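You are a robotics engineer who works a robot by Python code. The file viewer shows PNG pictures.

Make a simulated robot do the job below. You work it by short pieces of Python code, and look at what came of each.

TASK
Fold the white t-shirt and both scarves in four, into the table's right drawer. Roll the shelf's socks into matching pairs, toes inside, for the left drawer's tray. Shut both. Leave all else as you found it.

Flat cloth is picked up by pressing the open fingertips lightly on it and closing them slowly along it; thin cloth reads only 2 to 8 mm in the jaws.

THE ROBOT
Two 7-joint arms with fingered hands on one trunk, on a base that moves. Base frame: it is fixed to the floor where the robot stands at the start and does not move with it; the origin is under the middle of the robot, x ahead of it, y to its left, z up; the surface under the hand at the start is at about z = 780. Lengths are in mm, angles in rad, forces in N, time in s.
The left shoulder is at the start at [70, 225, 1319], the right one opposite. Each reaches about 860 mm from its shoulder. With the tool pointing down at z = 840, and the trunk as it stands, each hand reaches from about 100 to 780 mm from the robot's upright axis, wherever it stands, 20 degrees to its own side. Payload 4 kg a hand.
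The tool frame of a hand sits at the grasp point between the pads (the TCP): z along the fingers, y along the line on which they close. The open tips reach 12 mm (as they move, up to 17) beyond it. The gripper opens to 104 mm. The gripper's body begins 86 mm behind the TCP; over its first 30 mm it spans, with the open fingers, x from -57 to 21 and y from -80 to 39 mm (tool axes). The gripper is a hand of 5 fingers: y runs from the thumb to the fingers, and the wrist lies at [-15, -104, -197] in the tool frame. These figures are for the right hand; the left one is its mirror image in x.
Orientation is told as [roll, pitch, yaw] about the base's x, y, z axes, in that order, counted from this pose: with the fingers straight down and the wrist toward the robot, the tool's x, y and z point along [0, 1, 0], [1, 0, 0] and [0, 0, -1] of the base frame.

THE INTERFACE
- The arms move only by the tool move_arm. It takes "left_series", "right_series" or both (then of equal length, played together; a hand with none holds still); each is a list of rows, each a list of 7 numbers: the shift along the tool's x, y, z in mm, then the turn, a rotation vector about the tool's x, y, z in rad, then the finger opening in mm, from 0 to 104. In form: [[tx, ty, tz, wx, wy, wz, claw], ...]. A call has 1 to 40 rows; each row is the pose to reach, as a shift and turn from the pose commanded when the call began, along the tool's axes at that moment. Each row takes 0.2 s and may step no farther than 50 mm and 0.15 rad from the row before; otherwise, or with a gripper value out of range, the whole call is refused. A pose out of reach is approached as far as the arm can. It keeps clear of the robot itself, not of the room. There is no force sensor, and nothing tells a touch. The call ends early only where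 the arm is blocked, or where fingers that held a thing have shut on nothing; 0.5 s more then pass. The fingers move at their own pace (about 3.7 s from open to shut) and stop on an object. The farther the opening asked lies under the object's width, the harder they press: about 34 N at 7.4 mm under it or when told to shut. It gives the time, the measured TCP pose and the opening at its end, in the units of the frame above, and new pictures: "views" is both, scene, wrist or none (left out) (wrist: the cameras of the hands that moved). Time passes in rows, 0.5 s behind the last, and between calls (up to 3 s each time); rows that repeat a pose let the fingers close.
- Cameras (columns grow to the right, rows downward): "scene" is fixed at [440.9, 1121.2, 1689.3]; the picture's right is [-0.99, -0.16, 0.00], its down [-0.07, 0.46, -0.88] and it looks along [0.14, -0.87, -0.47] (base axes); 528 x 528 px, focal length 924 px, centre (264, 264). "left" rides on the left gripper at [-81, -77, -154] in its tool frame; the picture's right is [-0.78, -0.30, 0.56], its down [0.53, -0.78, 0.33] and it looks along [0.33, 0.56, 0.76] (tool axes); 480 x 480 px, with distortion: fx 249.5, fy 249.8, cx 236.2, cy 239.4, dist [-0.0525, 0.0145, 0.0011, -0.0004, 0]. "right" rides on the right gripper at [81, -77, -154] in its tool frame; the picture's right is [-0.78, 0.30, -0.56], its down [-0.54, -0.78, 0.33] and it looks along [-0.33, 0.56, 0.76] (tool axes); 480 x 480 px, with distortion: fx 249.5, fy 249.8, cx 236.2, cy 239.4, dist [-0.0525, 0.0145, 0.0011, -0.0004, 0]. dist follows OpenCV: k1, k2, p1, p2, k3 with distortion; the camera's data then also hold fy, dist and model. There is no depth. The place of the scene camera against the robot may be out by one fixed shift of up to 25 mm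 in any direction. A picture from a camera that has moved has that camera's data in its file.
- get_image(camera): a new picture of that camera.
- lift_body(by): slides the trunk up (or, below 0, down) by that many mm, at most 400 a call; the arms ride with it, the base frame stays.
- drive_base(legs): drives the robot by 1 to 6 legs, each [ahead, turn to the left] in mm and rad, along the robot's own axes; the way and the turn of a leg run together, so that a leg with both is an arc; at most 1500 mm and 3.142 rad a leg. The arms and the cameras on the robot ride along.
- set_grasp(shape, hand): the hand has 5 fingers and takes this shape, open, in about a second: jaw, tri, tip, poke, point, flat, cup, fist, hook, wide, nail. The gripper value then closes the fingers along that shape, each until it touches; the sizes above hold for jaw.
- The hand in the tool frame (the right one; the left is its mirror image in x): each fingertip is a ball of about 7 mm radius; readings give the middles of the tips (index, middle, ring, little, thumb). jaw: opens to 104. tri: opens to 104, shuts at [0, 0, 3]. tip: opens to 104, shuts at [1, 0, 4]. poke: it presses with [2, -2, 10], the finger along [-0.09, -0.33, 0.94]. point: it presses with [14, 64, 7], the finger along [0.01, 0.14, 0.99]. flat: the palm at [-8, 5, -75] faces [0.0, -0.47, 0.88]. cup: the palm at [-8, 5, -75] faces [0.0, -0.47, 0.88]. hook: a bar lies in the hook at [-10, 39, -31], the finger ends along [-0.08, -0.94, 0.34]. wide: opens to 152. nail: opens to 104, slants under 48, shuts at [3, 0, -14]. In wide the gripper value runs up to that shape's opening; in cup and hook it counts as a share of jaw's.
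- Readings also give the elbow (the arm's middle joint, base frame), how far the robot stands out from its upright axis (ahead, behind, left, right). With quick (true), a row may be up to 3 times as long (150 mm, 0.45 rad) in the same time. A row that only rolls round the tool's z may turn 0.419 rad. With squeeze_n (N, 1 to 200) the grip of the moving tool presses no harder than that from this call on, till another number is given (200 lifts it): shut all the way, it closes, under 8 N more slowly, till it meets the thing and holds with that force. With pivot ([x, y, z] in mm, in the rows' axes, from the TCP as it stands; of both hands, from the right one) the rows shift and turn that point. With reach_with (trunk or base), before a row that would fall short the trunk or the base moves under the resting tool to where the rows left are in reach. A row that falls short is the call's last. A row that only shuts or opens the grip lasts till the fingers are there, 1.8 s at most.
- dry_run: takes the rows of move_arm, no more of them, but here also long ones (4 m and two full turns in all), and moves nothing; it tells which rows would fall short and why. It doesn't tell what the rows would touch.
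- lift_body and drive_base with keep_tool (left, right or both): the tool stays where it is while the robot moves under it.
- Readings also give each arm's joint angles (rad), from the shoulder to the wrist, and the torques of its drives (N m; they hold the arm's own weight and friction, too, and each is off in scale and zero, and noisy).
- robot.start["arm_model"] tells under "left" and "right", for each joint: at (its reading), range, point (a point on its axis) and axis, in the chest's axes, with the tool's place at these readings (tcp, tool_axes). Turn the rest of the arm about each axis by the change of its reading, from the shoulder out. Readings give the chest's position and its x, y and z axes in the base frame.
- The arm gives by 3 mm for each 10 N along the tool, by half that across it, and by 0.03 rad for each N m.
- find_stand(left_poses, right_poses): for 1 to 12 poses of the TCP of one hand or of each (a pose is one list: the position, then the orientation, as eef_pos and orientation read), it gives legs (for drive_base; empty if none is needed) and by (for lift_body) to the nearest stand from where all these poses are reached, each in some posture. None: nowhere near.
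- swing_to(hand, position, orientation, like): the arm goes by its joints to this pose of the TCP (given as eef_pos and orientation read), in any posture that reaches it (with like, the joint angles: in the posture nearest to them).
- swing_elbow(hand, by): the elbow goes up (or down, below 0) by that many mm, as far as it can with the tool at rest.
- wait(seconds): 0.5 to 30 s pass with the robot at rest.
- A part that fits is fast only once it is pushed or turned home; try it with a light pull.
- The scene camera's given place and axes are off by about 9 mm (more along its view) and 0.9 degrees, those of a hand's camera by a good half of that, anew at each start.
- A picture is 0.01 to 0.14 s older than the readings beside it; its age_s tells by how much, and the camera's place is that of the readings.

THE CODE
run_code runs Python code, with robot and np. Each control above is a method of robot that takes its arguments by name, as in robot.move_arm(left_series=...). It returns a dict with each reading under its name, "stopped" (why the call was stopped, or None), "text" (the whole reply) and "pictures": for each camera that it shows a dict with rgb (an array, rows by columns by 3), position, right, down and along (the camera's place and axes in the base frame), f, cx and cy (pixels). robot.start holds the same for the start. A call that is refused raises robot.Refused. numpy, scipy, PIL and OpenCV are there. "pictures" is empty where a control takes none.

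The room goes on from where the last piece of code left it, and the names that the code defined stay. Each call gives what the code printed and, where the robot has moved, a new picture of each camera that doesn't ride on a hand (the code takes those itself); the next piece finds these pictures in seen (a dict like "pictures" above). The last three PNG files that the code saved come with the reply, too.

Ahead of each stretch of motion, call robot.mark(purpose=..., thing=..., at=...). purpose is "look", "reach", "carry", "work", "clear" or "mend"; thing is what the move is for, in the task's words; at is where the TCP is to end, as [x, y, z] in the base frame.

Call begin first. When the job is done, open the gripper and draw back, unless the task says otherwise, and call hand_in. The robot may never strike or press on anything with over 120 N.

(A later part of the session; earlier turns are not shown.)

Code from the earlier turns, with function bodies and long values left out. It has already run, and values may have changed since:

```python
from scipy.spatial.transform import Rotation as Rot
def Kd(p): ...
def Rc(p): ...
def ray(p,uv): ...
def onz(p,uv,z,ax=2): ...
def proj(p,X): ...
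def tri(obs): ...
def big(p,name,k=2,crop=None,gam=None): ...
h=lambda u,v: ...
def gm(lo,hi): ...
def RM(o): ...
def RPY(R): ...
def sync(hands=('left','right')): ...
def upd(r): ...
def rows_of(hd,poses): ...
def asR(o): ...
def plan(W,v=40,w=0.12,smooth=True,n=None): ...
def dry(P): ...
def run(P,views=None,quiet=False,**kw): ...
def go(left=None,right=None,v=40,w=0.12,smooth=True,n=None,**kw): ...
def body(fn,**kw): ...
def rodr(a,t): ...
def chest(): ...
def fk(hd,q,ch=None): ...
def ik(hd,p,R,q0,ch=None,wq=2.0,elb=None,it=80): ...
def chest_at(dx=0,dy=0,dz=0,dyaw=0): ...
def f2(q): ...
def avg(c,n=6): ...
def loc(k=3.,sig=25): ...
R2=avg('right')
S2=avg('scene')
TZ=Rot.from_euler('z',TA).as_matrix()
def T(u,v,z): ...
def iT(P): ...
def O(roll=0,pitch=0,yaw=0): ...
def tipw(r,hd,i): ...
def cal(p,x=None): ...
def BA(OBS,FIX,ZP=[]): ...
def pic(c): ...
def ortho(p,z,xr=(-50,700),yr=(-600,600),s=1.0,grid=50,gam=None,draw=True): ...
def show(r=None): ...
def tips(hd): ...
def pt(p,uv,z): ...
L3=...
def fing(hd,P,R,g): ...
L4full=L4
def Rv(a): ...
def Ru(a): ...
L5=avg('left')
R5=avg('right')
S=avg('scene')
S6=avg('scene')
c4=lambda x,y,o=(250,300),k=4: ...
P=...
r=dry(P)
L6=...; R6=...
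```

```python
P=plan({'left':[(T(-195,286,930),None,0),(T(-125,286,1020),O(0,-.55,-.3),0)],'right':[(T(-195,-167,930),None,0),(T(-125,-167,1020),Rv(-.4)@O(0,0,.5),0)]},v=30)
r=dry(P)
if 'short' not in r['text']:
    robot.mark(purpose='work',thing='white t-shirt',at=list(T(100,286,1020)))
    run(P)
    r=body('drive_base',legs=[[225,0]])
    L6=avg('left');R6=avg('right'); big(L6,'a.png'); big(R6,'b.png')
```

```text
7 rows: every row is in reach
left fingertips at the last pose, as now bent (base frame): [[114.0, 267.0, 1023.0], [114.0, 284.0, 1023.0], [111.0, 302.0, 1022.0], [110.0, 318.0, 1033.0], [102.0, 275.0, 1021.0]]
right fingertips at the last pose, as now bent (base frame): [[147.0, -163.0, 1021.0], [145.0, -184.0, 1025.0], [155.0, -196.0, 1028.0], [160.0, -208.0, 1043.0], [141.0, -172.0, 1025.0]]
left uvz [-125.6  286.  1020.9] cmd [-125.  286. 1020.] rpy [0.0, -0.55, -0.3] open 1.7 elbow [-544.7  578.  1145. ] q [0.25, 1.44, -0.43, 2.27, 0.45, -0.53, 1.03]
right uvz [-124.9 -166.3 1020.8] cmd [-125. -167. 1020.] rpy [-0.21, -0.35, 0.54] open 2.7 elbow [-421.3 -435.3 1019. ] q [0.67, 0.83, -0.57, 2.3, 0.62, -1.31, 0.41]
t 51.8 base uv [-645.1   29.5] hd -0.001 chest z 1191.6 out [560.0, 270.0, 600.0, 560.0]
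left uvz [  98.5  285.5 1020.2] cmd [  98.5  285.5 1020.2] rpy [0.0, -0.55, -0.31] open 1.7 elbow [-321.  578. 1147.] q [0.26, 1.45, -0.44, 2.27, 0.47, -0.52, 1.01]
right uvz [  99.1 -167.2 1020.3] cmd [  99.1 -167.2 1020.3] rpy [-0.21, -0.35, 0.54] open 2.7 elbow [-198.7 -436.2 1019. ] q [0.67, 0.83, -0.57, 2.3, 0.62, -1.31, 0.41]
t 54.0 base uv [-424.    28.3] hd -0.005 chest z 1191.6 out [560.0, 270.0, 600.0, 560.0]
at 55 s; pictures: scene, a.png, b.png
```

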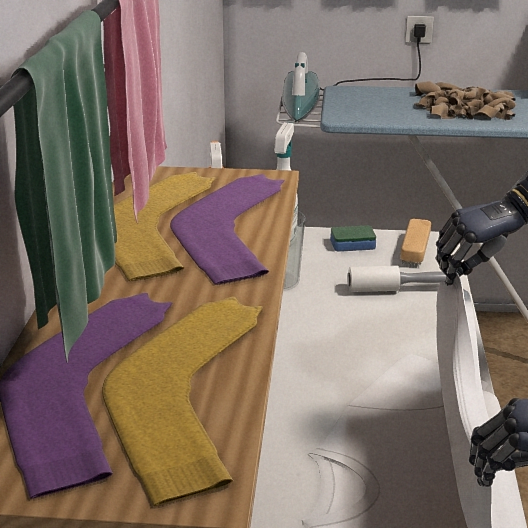

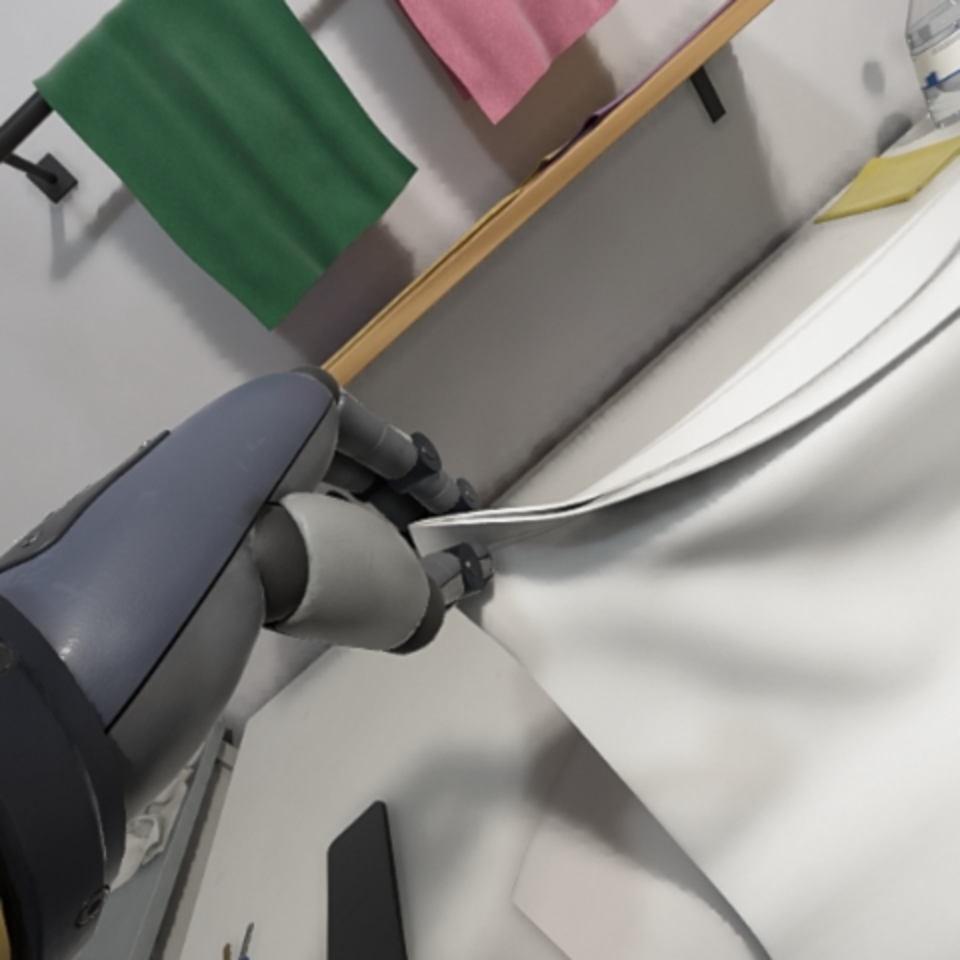

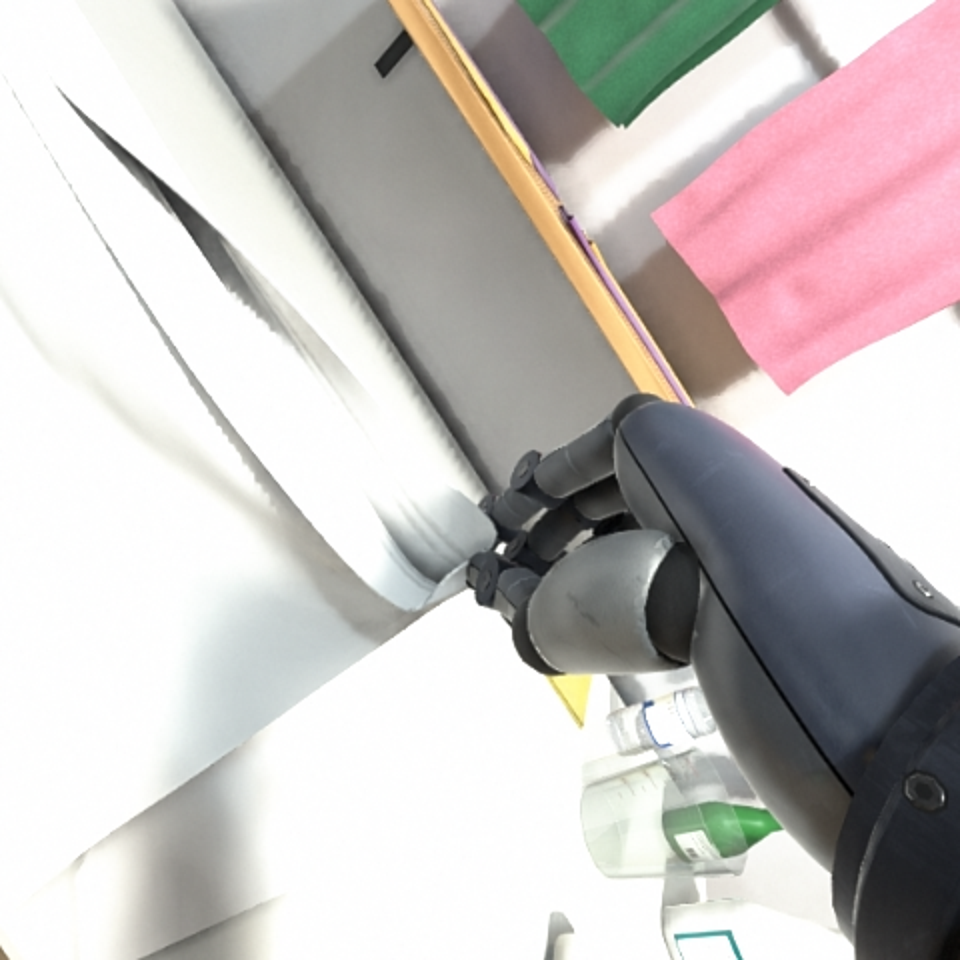

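```python
P=plan({'left':[(T(185,287,965),O(0,-.1,-.2),0),(T(255,288,875),O(0,.25,-.1),0),(T(278,288,822),O(0,.35,-.1),0)],
'right':[(T(185,-168,965),Rv(-.05)@O(0,0,.45),0),(T(255,-169,875),Rv(.25)@O(0,0,.4),0),(T(278,-169,822),Rv(.35)@O(0,0,.4),0)]},v=[35,30,22])
r=dry(P)
if 'short' not in r['text']:
    robot.mark(purpose='work',thing='white t-shirt',at=list(T(278,288,822)))
    run(P)
    L6=avg('left');R6=avg('right');S6=avg('scene'); big(L6,'a.png'); big(R6,'b.png'); big(S6,'c.png',4,crop=(250,300,528,528),gam=loc(2,10))
```

```text
11 rows: every row is in reach
left fingertips at the last pose, as now bent (base frame): [[516.0, 301.0, 815.0], [513.0, 318.0, 819.0], [509.0, 335.0, 823.0], [515.0, 350.0, 834.0], [506.0, 306.0, 824.0]]
right fingertips at the last pose, as now bent (base frame): [[546.0, -137.0, 818.0], [545.0, -157.0, 824.0], [554.0, -170.0, 820.0], [567.0, -183.0, 829.0], [544.0, -145.0, 825.0]]
left uvz [278.7 286.6 823.8] cmd [278. 288. 822.] rpy [-0.0, 0.34, -0.1] open 1.5 elbow [ -60.6  349.6 1068. ] q [1.14, 0.35, -0.87, 0.59, 0.93, -1.2, 0.02]
right uvz [ 276.8 -169.8  824.5] cmd [ 278. -169.  822.] rpy [0.14, 0.31, 0.42] open 2.5 elbow [ -48.6 -243.  1072. ] q [1.16, 0.17, -0.77, 0.51, 0.94, -1.24, -0.22]
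t 58.8 base uv [-424.    28.3] hd -0.005 chest z 1191.6 out [780.0, 270.0, 370.0, 370.0]
at 61 s; pictures: scene, a.png, b.png, c.png
```

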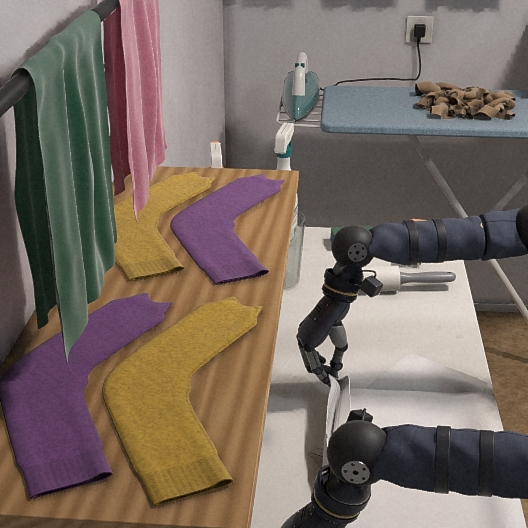

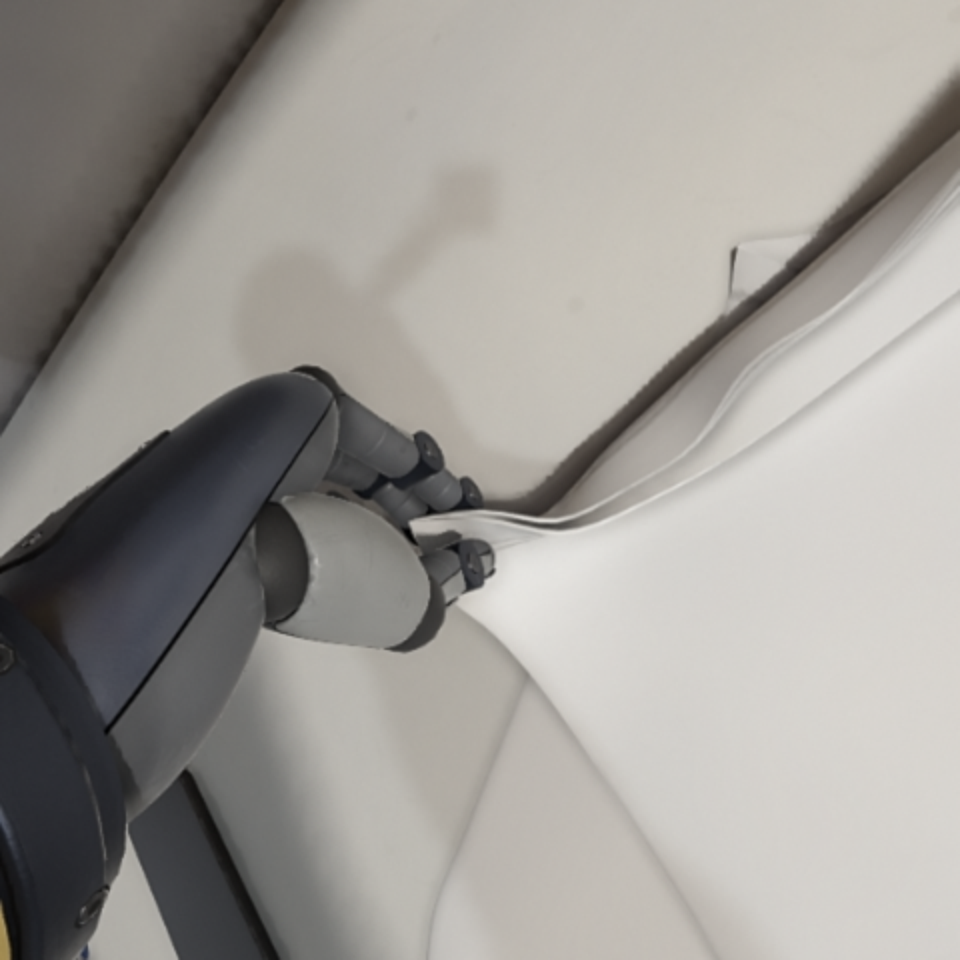

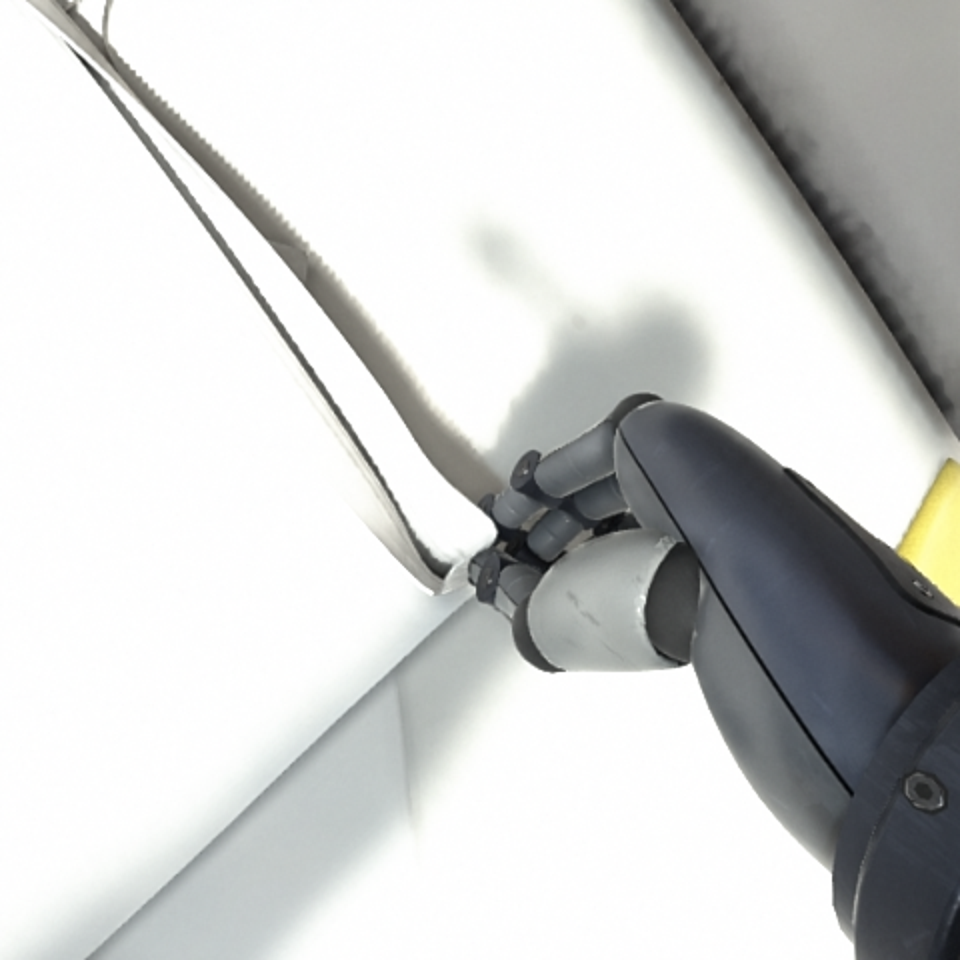

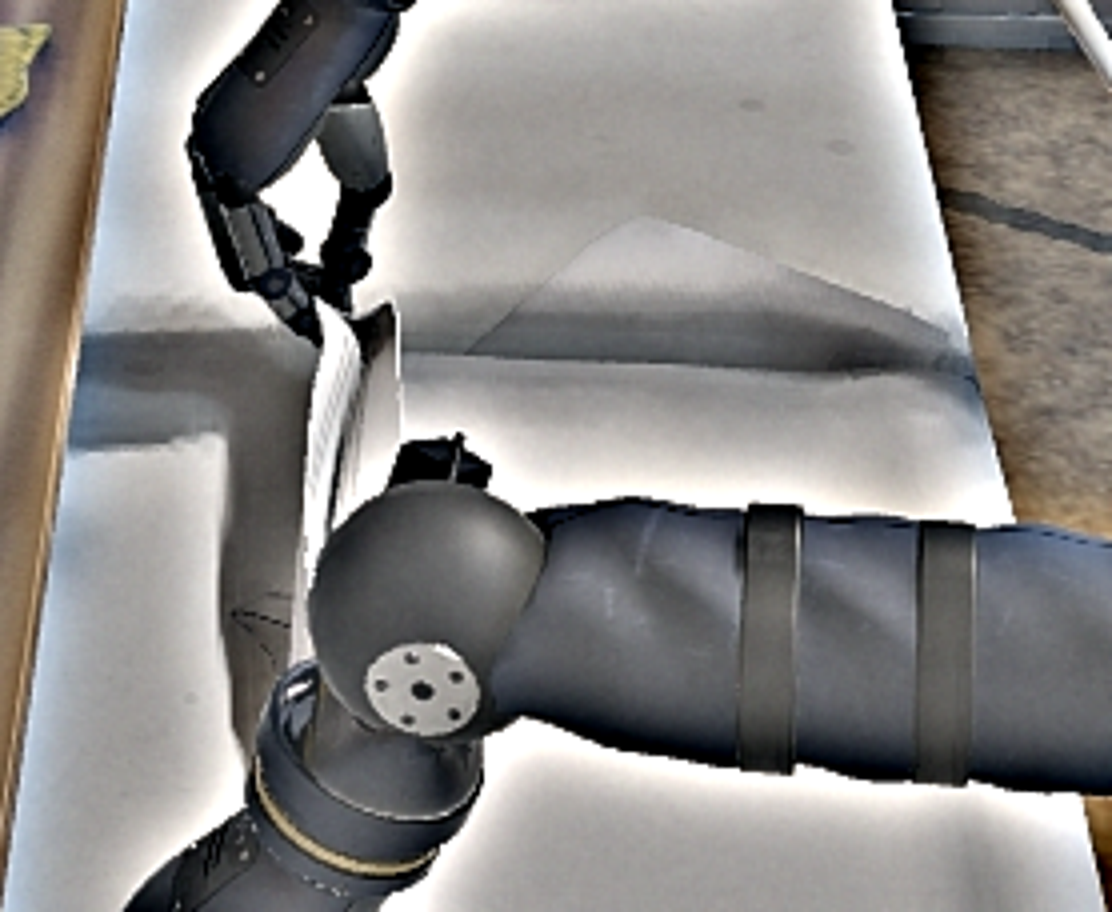

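```python
P=plan({'left':[(T(284,288,806),O(0,.3,-.1),0),(T(300,288,808),O(0,.2,-.1),30),(T(345,288,812),O(0,0,-.1),45),(T(345,288,860),O(0,-.1,-.1),55)],
'right':[(T(284,-169,806),Rv(.3)@O(0,0,.4),0),(T(300,-166,808),Rv(.2)@O(0,0,.3),30),(T(345,-166,812),O(0,0,.2),45),(T(345,-166,860),O(0,-.1,.2),55)]},v=25,n=[2,6,3,2],smooth=False)
r=dry(P)
if 'short' not in r['text']:
    robot.mark(purpose='work',thing='white t-shirt',at=list(T(345,288,860)))
    run(P)
    L6=avg('left');R6=avg('right');S6=avg('scene'); big(L6,'a.png'); big(R6,'b.png'); big(S6,'c.png',4,crop=(250,300,528,528),gam=loc(2,10))
```

```text
13 rows: every row is in reach
left fingertips at the last pose, as now bent (base frame): [[585.0, 305.0, 859.0], [581.0, 322.0, 860.0], [576.0, 340.0, 863.0], [577.0, 355.0, 875.0], [573.0, 310.0, 863.0]]
right fingertips at the last pose, as now bent (base frame): [[617.0, -130.0, 859.0], [610.0, -150.0, 864.0], [617.0, -165.0, 864.0], [622.0, -180.0, 876.0], [611.0, -137.0, 866.0]]
left uvz [344.8 286.6 862.5] cmd [345. 288. 860.] rpy [0.0, -0.11, -0.1] open 52.8 elbow [ -85.   385.6 1050. ] q [1.04, 0.47, -0.85, 0.85, 0.84, -0.82, 0.15]
right uvz [ 343.1 -166.8  863.4] cmd [ 345. -166.  860.] rpy [-0.0, -0.11, 0.2] open 53.6 elbow [ -70.6 -281.5 1040. ] q [1.04, 0.29, -0.82, 0.9, 0.65, -0.92, 0.22]
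t 63.8 base uv [-424.    28.3] hd -0.005 chest z 1191.4 out [830.0, 270.0, 410.0, 410.0]
at 65 s; pictures: scene, a.png, b.png, c.png
```

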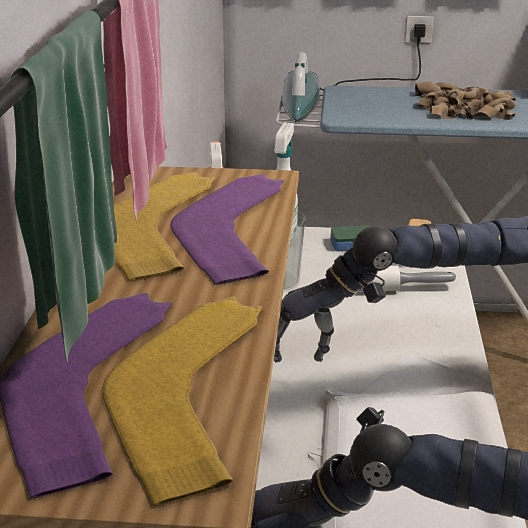

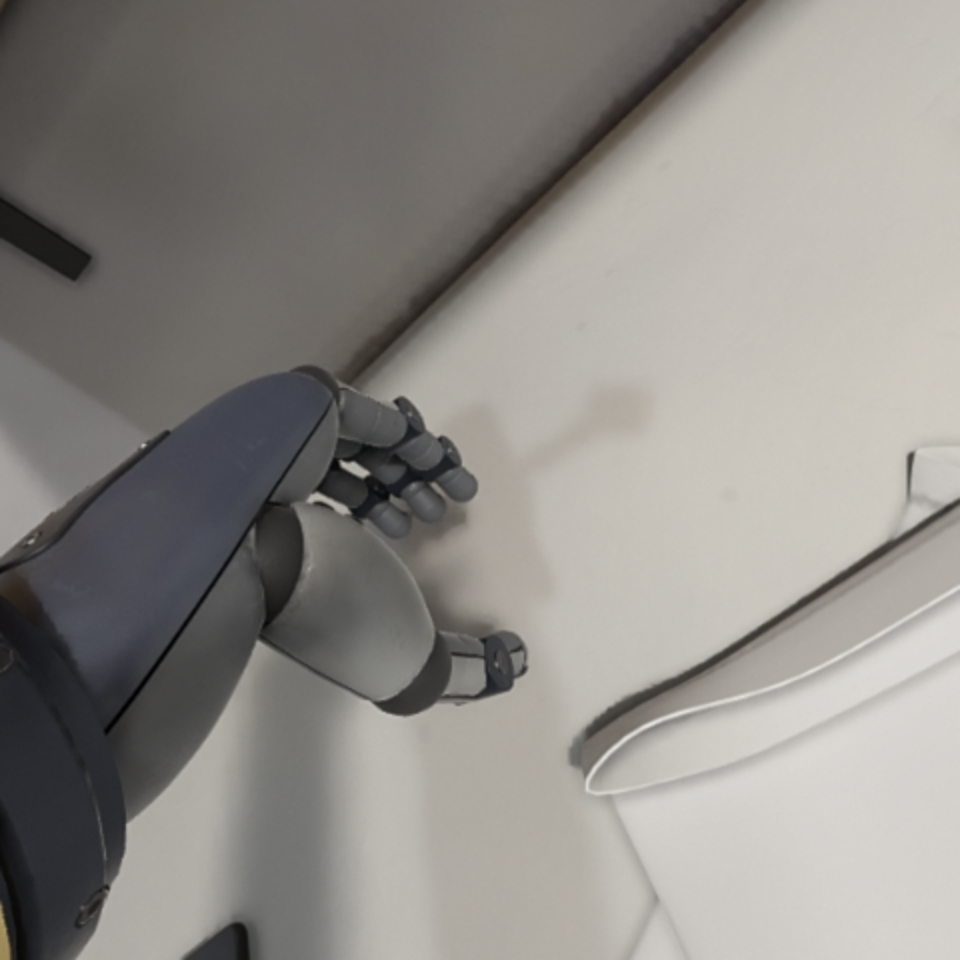

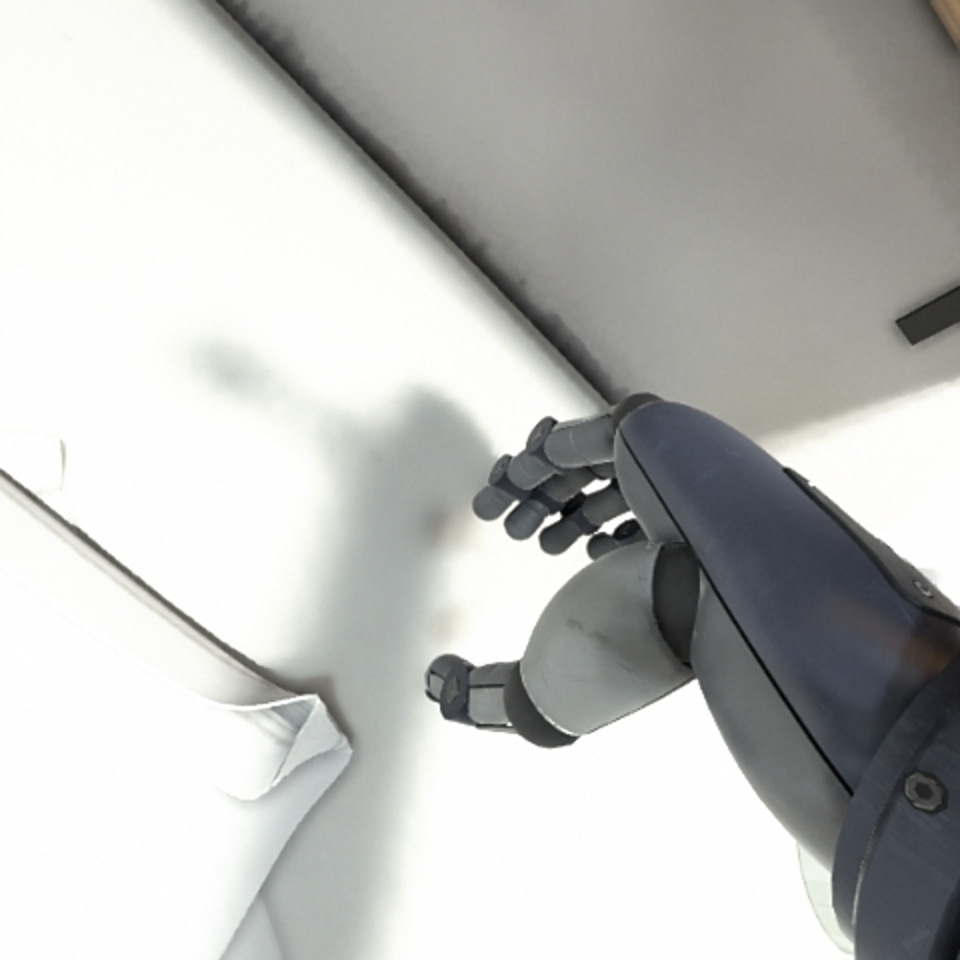

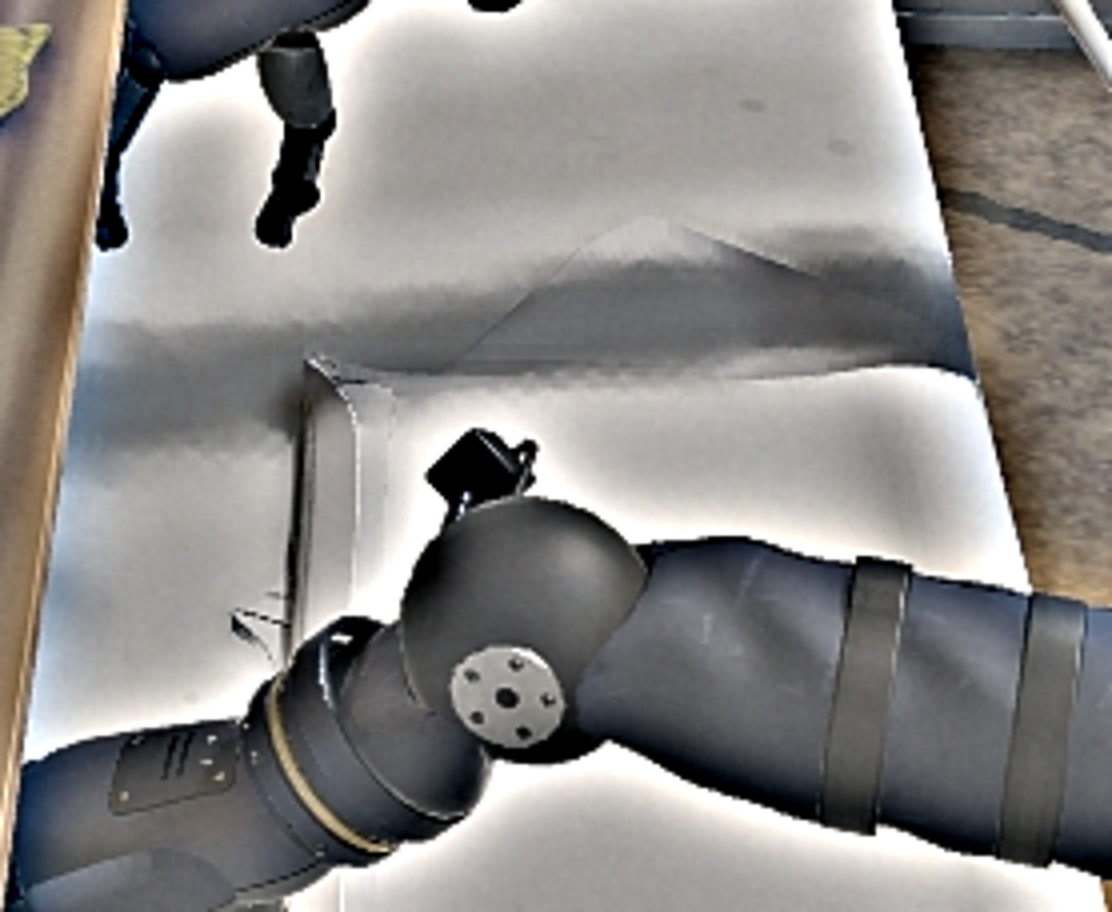

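```python
def thumb(P,R,g): return P-R@np.array([0,-(g/2+7.8),3.3])
Rs=O(0,-.4,0)
def strokeW(v): return [(thumb(T(240,v,850),Rs,55),Rs,55),(thumb(T(212,v,805),Rs,55),None,None),(thumb(T(222,v,791),Rs,55),None,None),(thumb(T(290,v,790.5),Rs,55),None,None),(thumb(T(345,v,791),Rs,55),None,None),(thumb(T(352,v,830),Rs,55),None,None)]
P=plan({'left':strokeW(225),'right':strokeW(-105)},v=[40,25,8,14,14,25])
r=dry(P)
if 'short' not in r['text']:
    robot.mark(purpose='mend',thing='white t-shirt',at=list(P['left'][-1][0]))
    run(P)
    L6=avg('left');R6=avg('right');S6=avg('scene'); big(L6,'a.png'); big(R6,'b.png'); big(S6,'c.png',4,crop=(250,300,528,528),gam=loc(2,10))
```

```text
18 rows: every row is in reach
left fingertips at the last pose, as now bent (base frame): [[649.0, 249.0, 860.0], [649.0, 266.0, 860.0], [646.0, 282.0, 863.0], [642.0, 297.0, 875.0], [585.0, 251.0, 833.0]]
right fingertips at the last pose, as now bent (base frame): [[672.0, -67.0, 859.0], [674.0, -84.0, 860.0], [673.0, -101.0, 864.0], [672.0, -116.0, 875.0], [608.0, -79.0, 833.0]]
left uvz [383.8 224.2 848.5] cmd [383.2 225.  846.8] rpy [-0.0, -0.4, -0.0] open 54.7 elbow [ -84.7  349.4 1021.9] q [0.97, 0.35, -0.92, 0.85, 0.31, -0.53, 0.71]
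right uvz [ 380.6 -105.9  849.5] cmd [ 383.2 -105.   846.8] rpy [-0.0, -0.4, 0.0] open 54.3 elbow [ -75.5 -226.9 1014. ] q [0.97, 0.13, -0.85, 0.82, 0.03, -0.68, 0.81]
t 68.7 base uv [-424.    28.3] hd -0.005 chest z 1191.4 out [860.0, 270.0, 380.0, 360.0]
at 69 s; pictures: scene, a.png, b.png, c.png
```

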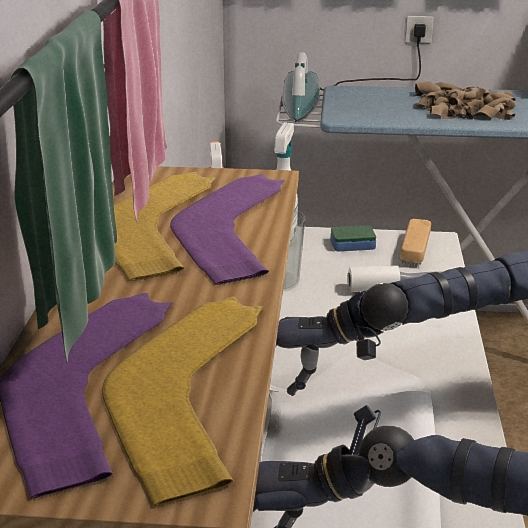

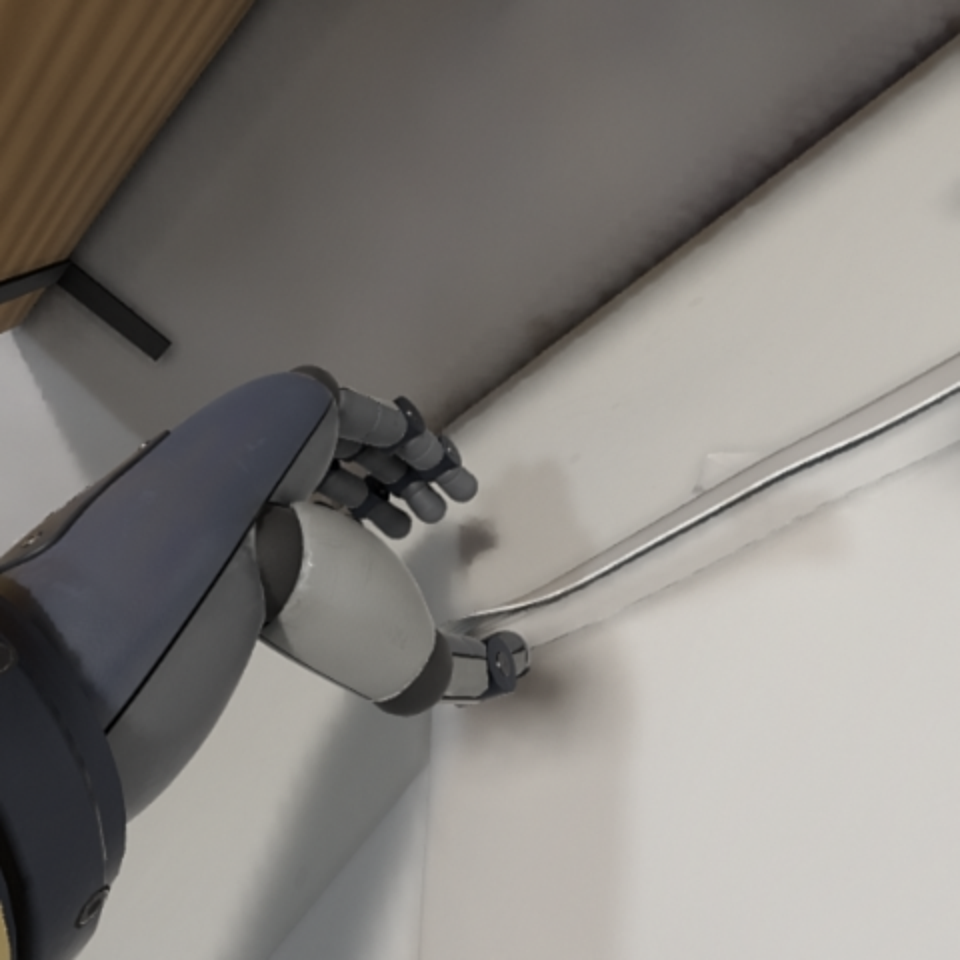

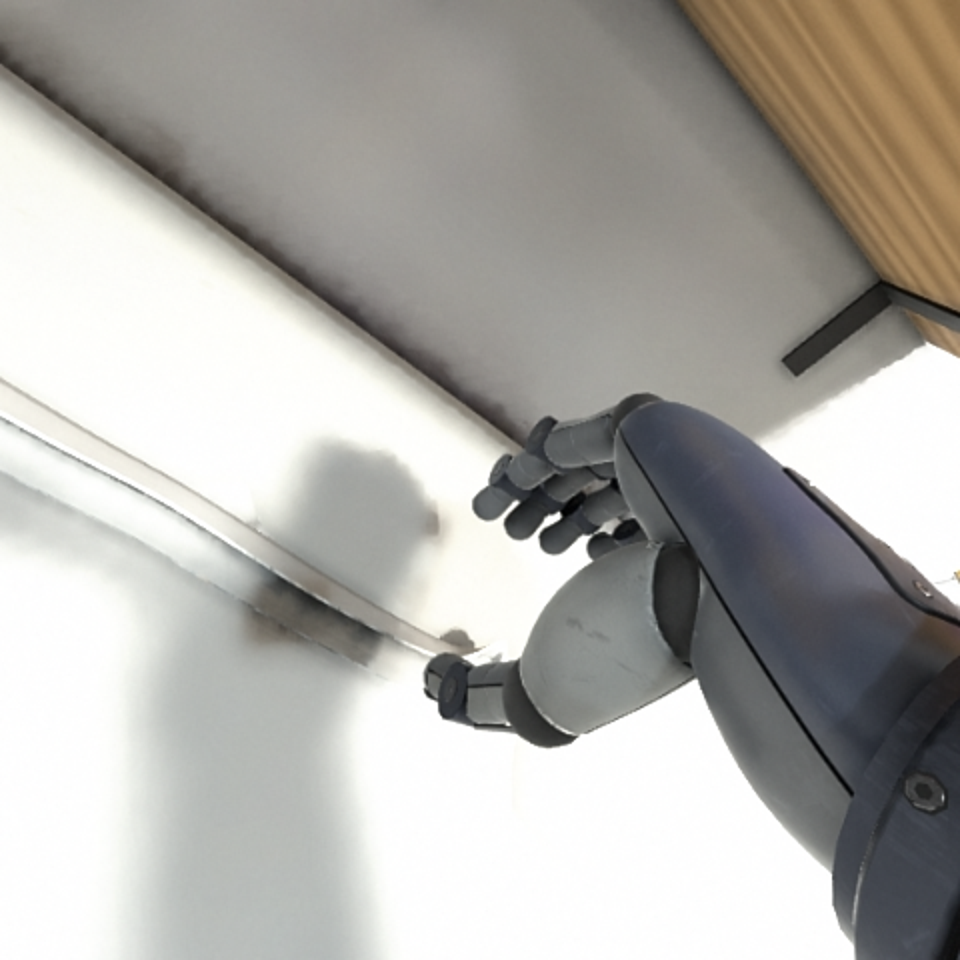

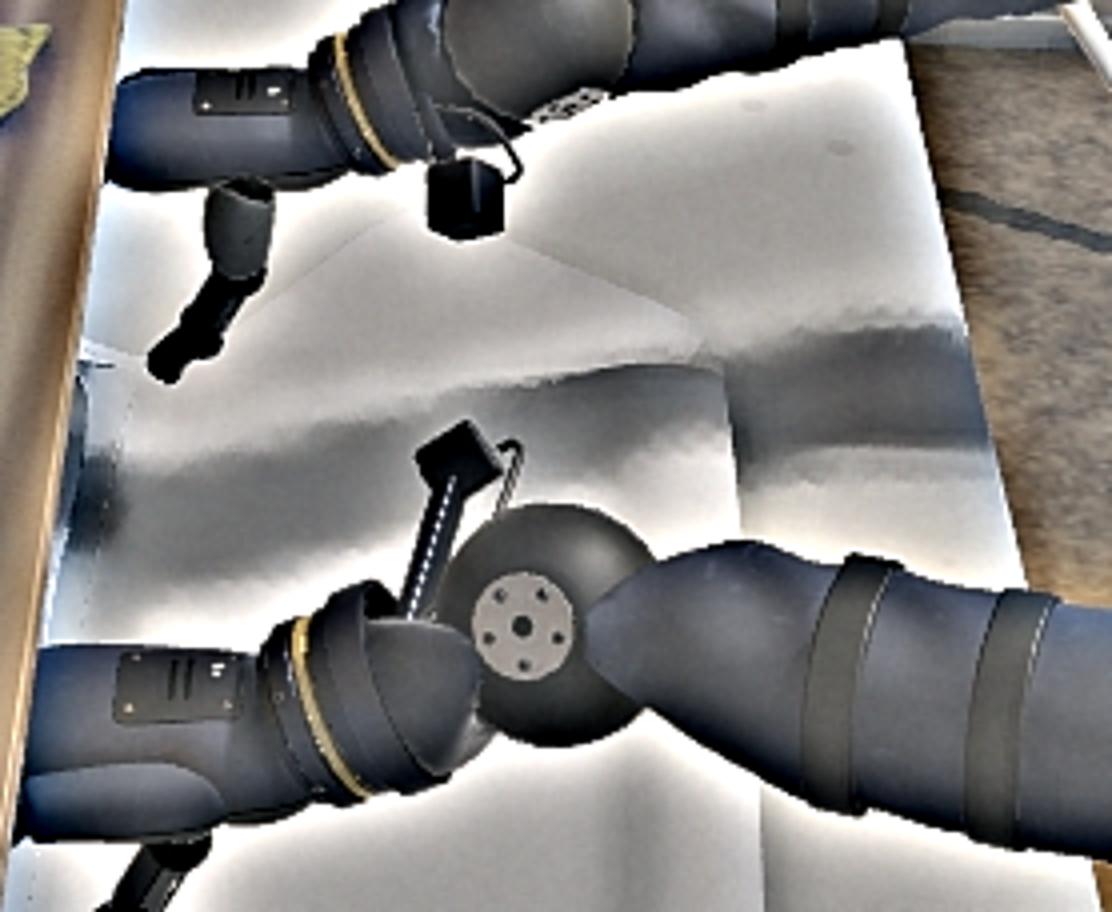

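```python
ortho(L6,790,xr=(200,500),yr=(-100,450),s=2,grid=25,gam=loc(2.5,12)).save('a.png')
ortho(R6,790,xr=(200,500),yr=(-330,220),s=2,grid=25,gam=loc(2.5,12)).save('b.png')
ortho(S6,788,xr=(-20,450),yr=(-400,200),s=1.6,grid=25,gam=loc(2.5,10)).save('c.png')
```

```text
at 69 s; pictures: a.png, b.png, c.png
```

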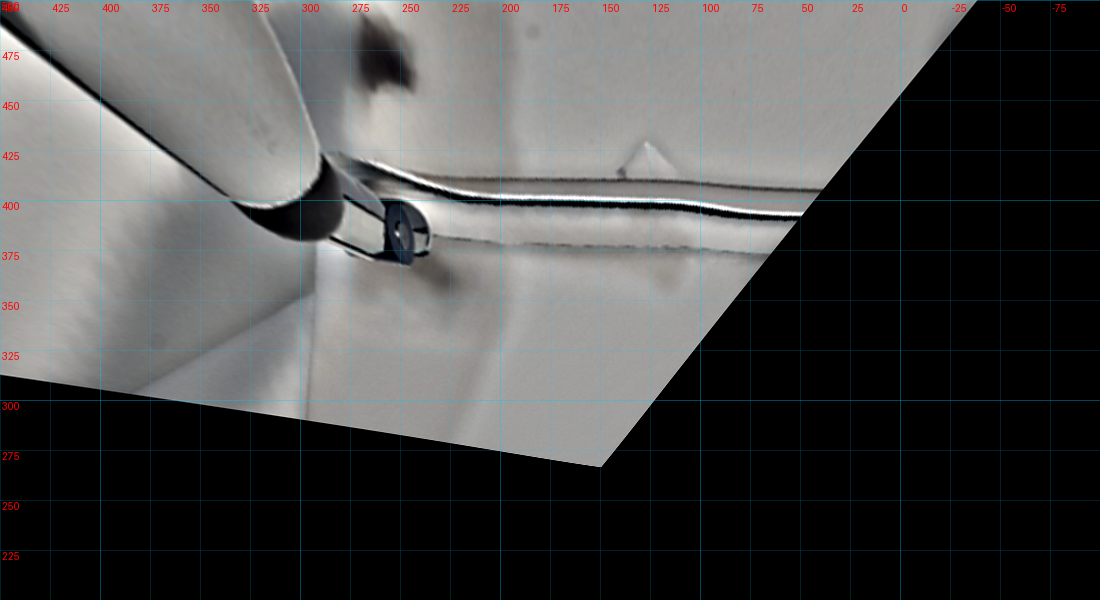

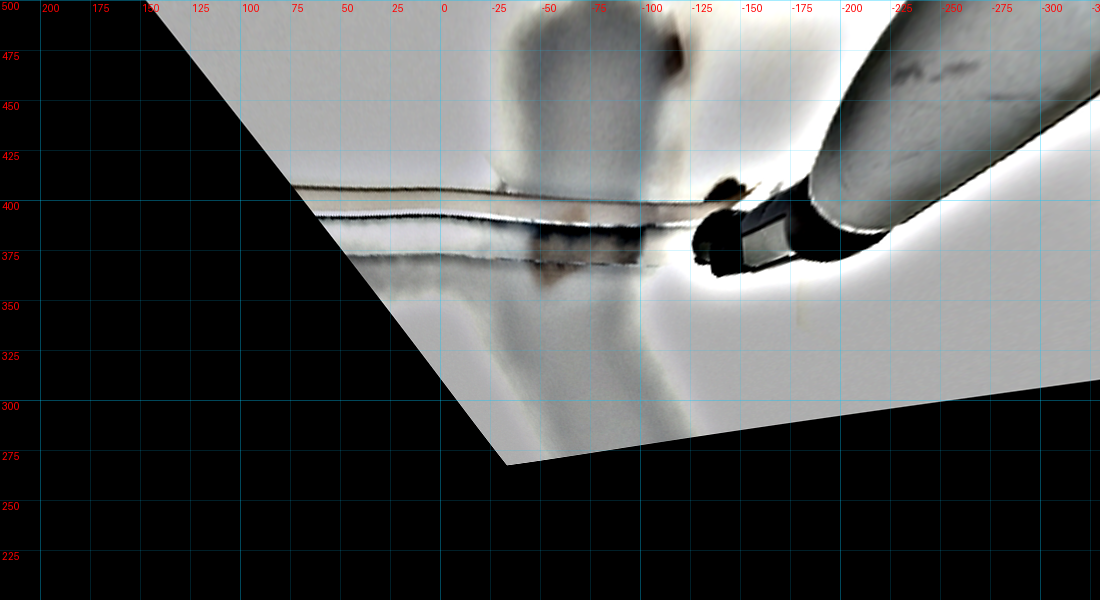

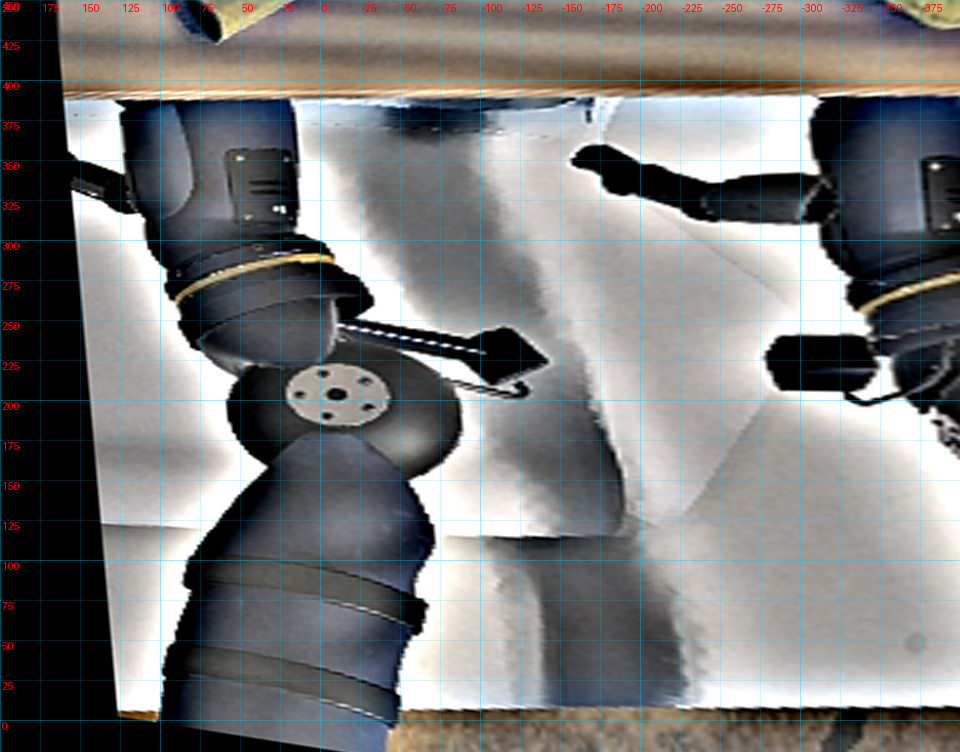

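```python
robot.mark(purpose='mend',thing='white t-shirt',at=list(T(330,205,795)))
r=body('drive_base',legs=[[50,0]])
def two(uf,v,zt,g,pit):
    R=O(0,pit,0); P=T(uf,v,zt+7)-R@np.array([0,g/2+7,4.0]); 
    th=P+R@np.array([0,-(g/2+7.8),3.3]); P[2]+=zt+7-th[2]
    return (P,R,g)
def W(ue,v): return [two(ue+9,v,815,14,-.08),two(ue+9,v,800,14,-.06),two(ue+9,v,781.5,14,-.06),two(ue+9,v,781.5,55,-.03),two(ue+9,v,781.5,100,-.02),two(ue+5,v,830,100,-.02)]
P=plan({'left':W(381,205),'right':W(370,-95)},v=[30,15,7,14,14,25],n=[7,1,3,8,9,2],smooth=False)
r=dry(P)
if 'short' not in r['text']:
    run({k:v[:-2] for k,v in P.items()}); print(tips('left'),tips('right'))
    L6=avg('left');R6=avg('right');S6=avg('scene'); big(L6,'a.png'); big(R6,'b.png'); big(S6,'c.png',4,crop=(250,300,528,528),gam=loc(2,10))
```

```text
left uvz [436.3 223.6 845.4] cmd [436.3 223.6 845.4] rpy [-0.0, -0.4, -0.0] open 54.7 elbow [ -34.6  349.6 1022. ] q [0.97, 0.35, -0.92, 0.85, 0.31, -0.53, 0.71]
right uvz [ 433.2 -106.7  845.9] cmd [ 433.2 -106.7  845.9] rpy [-0.0, -0.4, -0.0] open 54.3 elbow [ -25.3 -226.7 1014. ] q [0.97, 0.13, -0.85, 0.81, 0.03, -0.67, 0.81]
t 70.2 base uv [-374.9   28.3] hd -0.005 chest z 1191.3 out [860.0, 270.0, 380.0, 350.0]
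31 rows: every row is in reach
left fingertips at the last pose, as now bent (base frame): [[594.0, 226.0, 843.0], [594.0, 243.0, 843.0], [593.0, 260.0, 847.0], [593.0, 275.0, 859.0], [525.0, 227.0, 842.0]]
right fingertips at the last pose, as now bent (base frame): [[606.0, -62.0, 842.0], [609.0, -79.0, 842.0], [610.0, -96.0, 846.0], [613.0, -110.0, 858.0], [538.0, -73.0, 841.0]]
left uvz [330.3 204.8 797.8] cmd [332.9 205.  793. ] rpy [-0.0, -0.03, 0.0] open 97.3 elbow [ -57.6  376.5 1007. ] q [0.89, 0.44, -0.94, 1.13, 0.55, -0.96, 0.64]
right uvz [320.3 -94.1 797.1] cmd [321.9 -95.  793. ] rpy [0.0, -0.03, -0.0] open 96.0 elbow [ -50.6 -255.9  986. ] q [0.85, 0.22, -0.87, 1.13, 0.3, -1.11, 0.7]
t 77.2 base uv [-375.2   28.4] hd -0.005 chest z 1192.0 out [780.0, 270.0, 410.0, 380.0]
[[387.8 199.6 796.2]
 [387.7 215.1 794.6]
 [387.  233.2 798.2]
 [385.3 248.7 817.6]
 [273.1 204.3 795.1]] [[ 377.6  -89.   795.2]
 [ 378.5 -105.1  795.3]
 [ 377.5 -122.8  798. ]
 [ 375.7 -137.2  816.9]
 [ 262.   -93.9  792.8]]
at 78 s; pictures: scene, a.png, b.png, c.png
```

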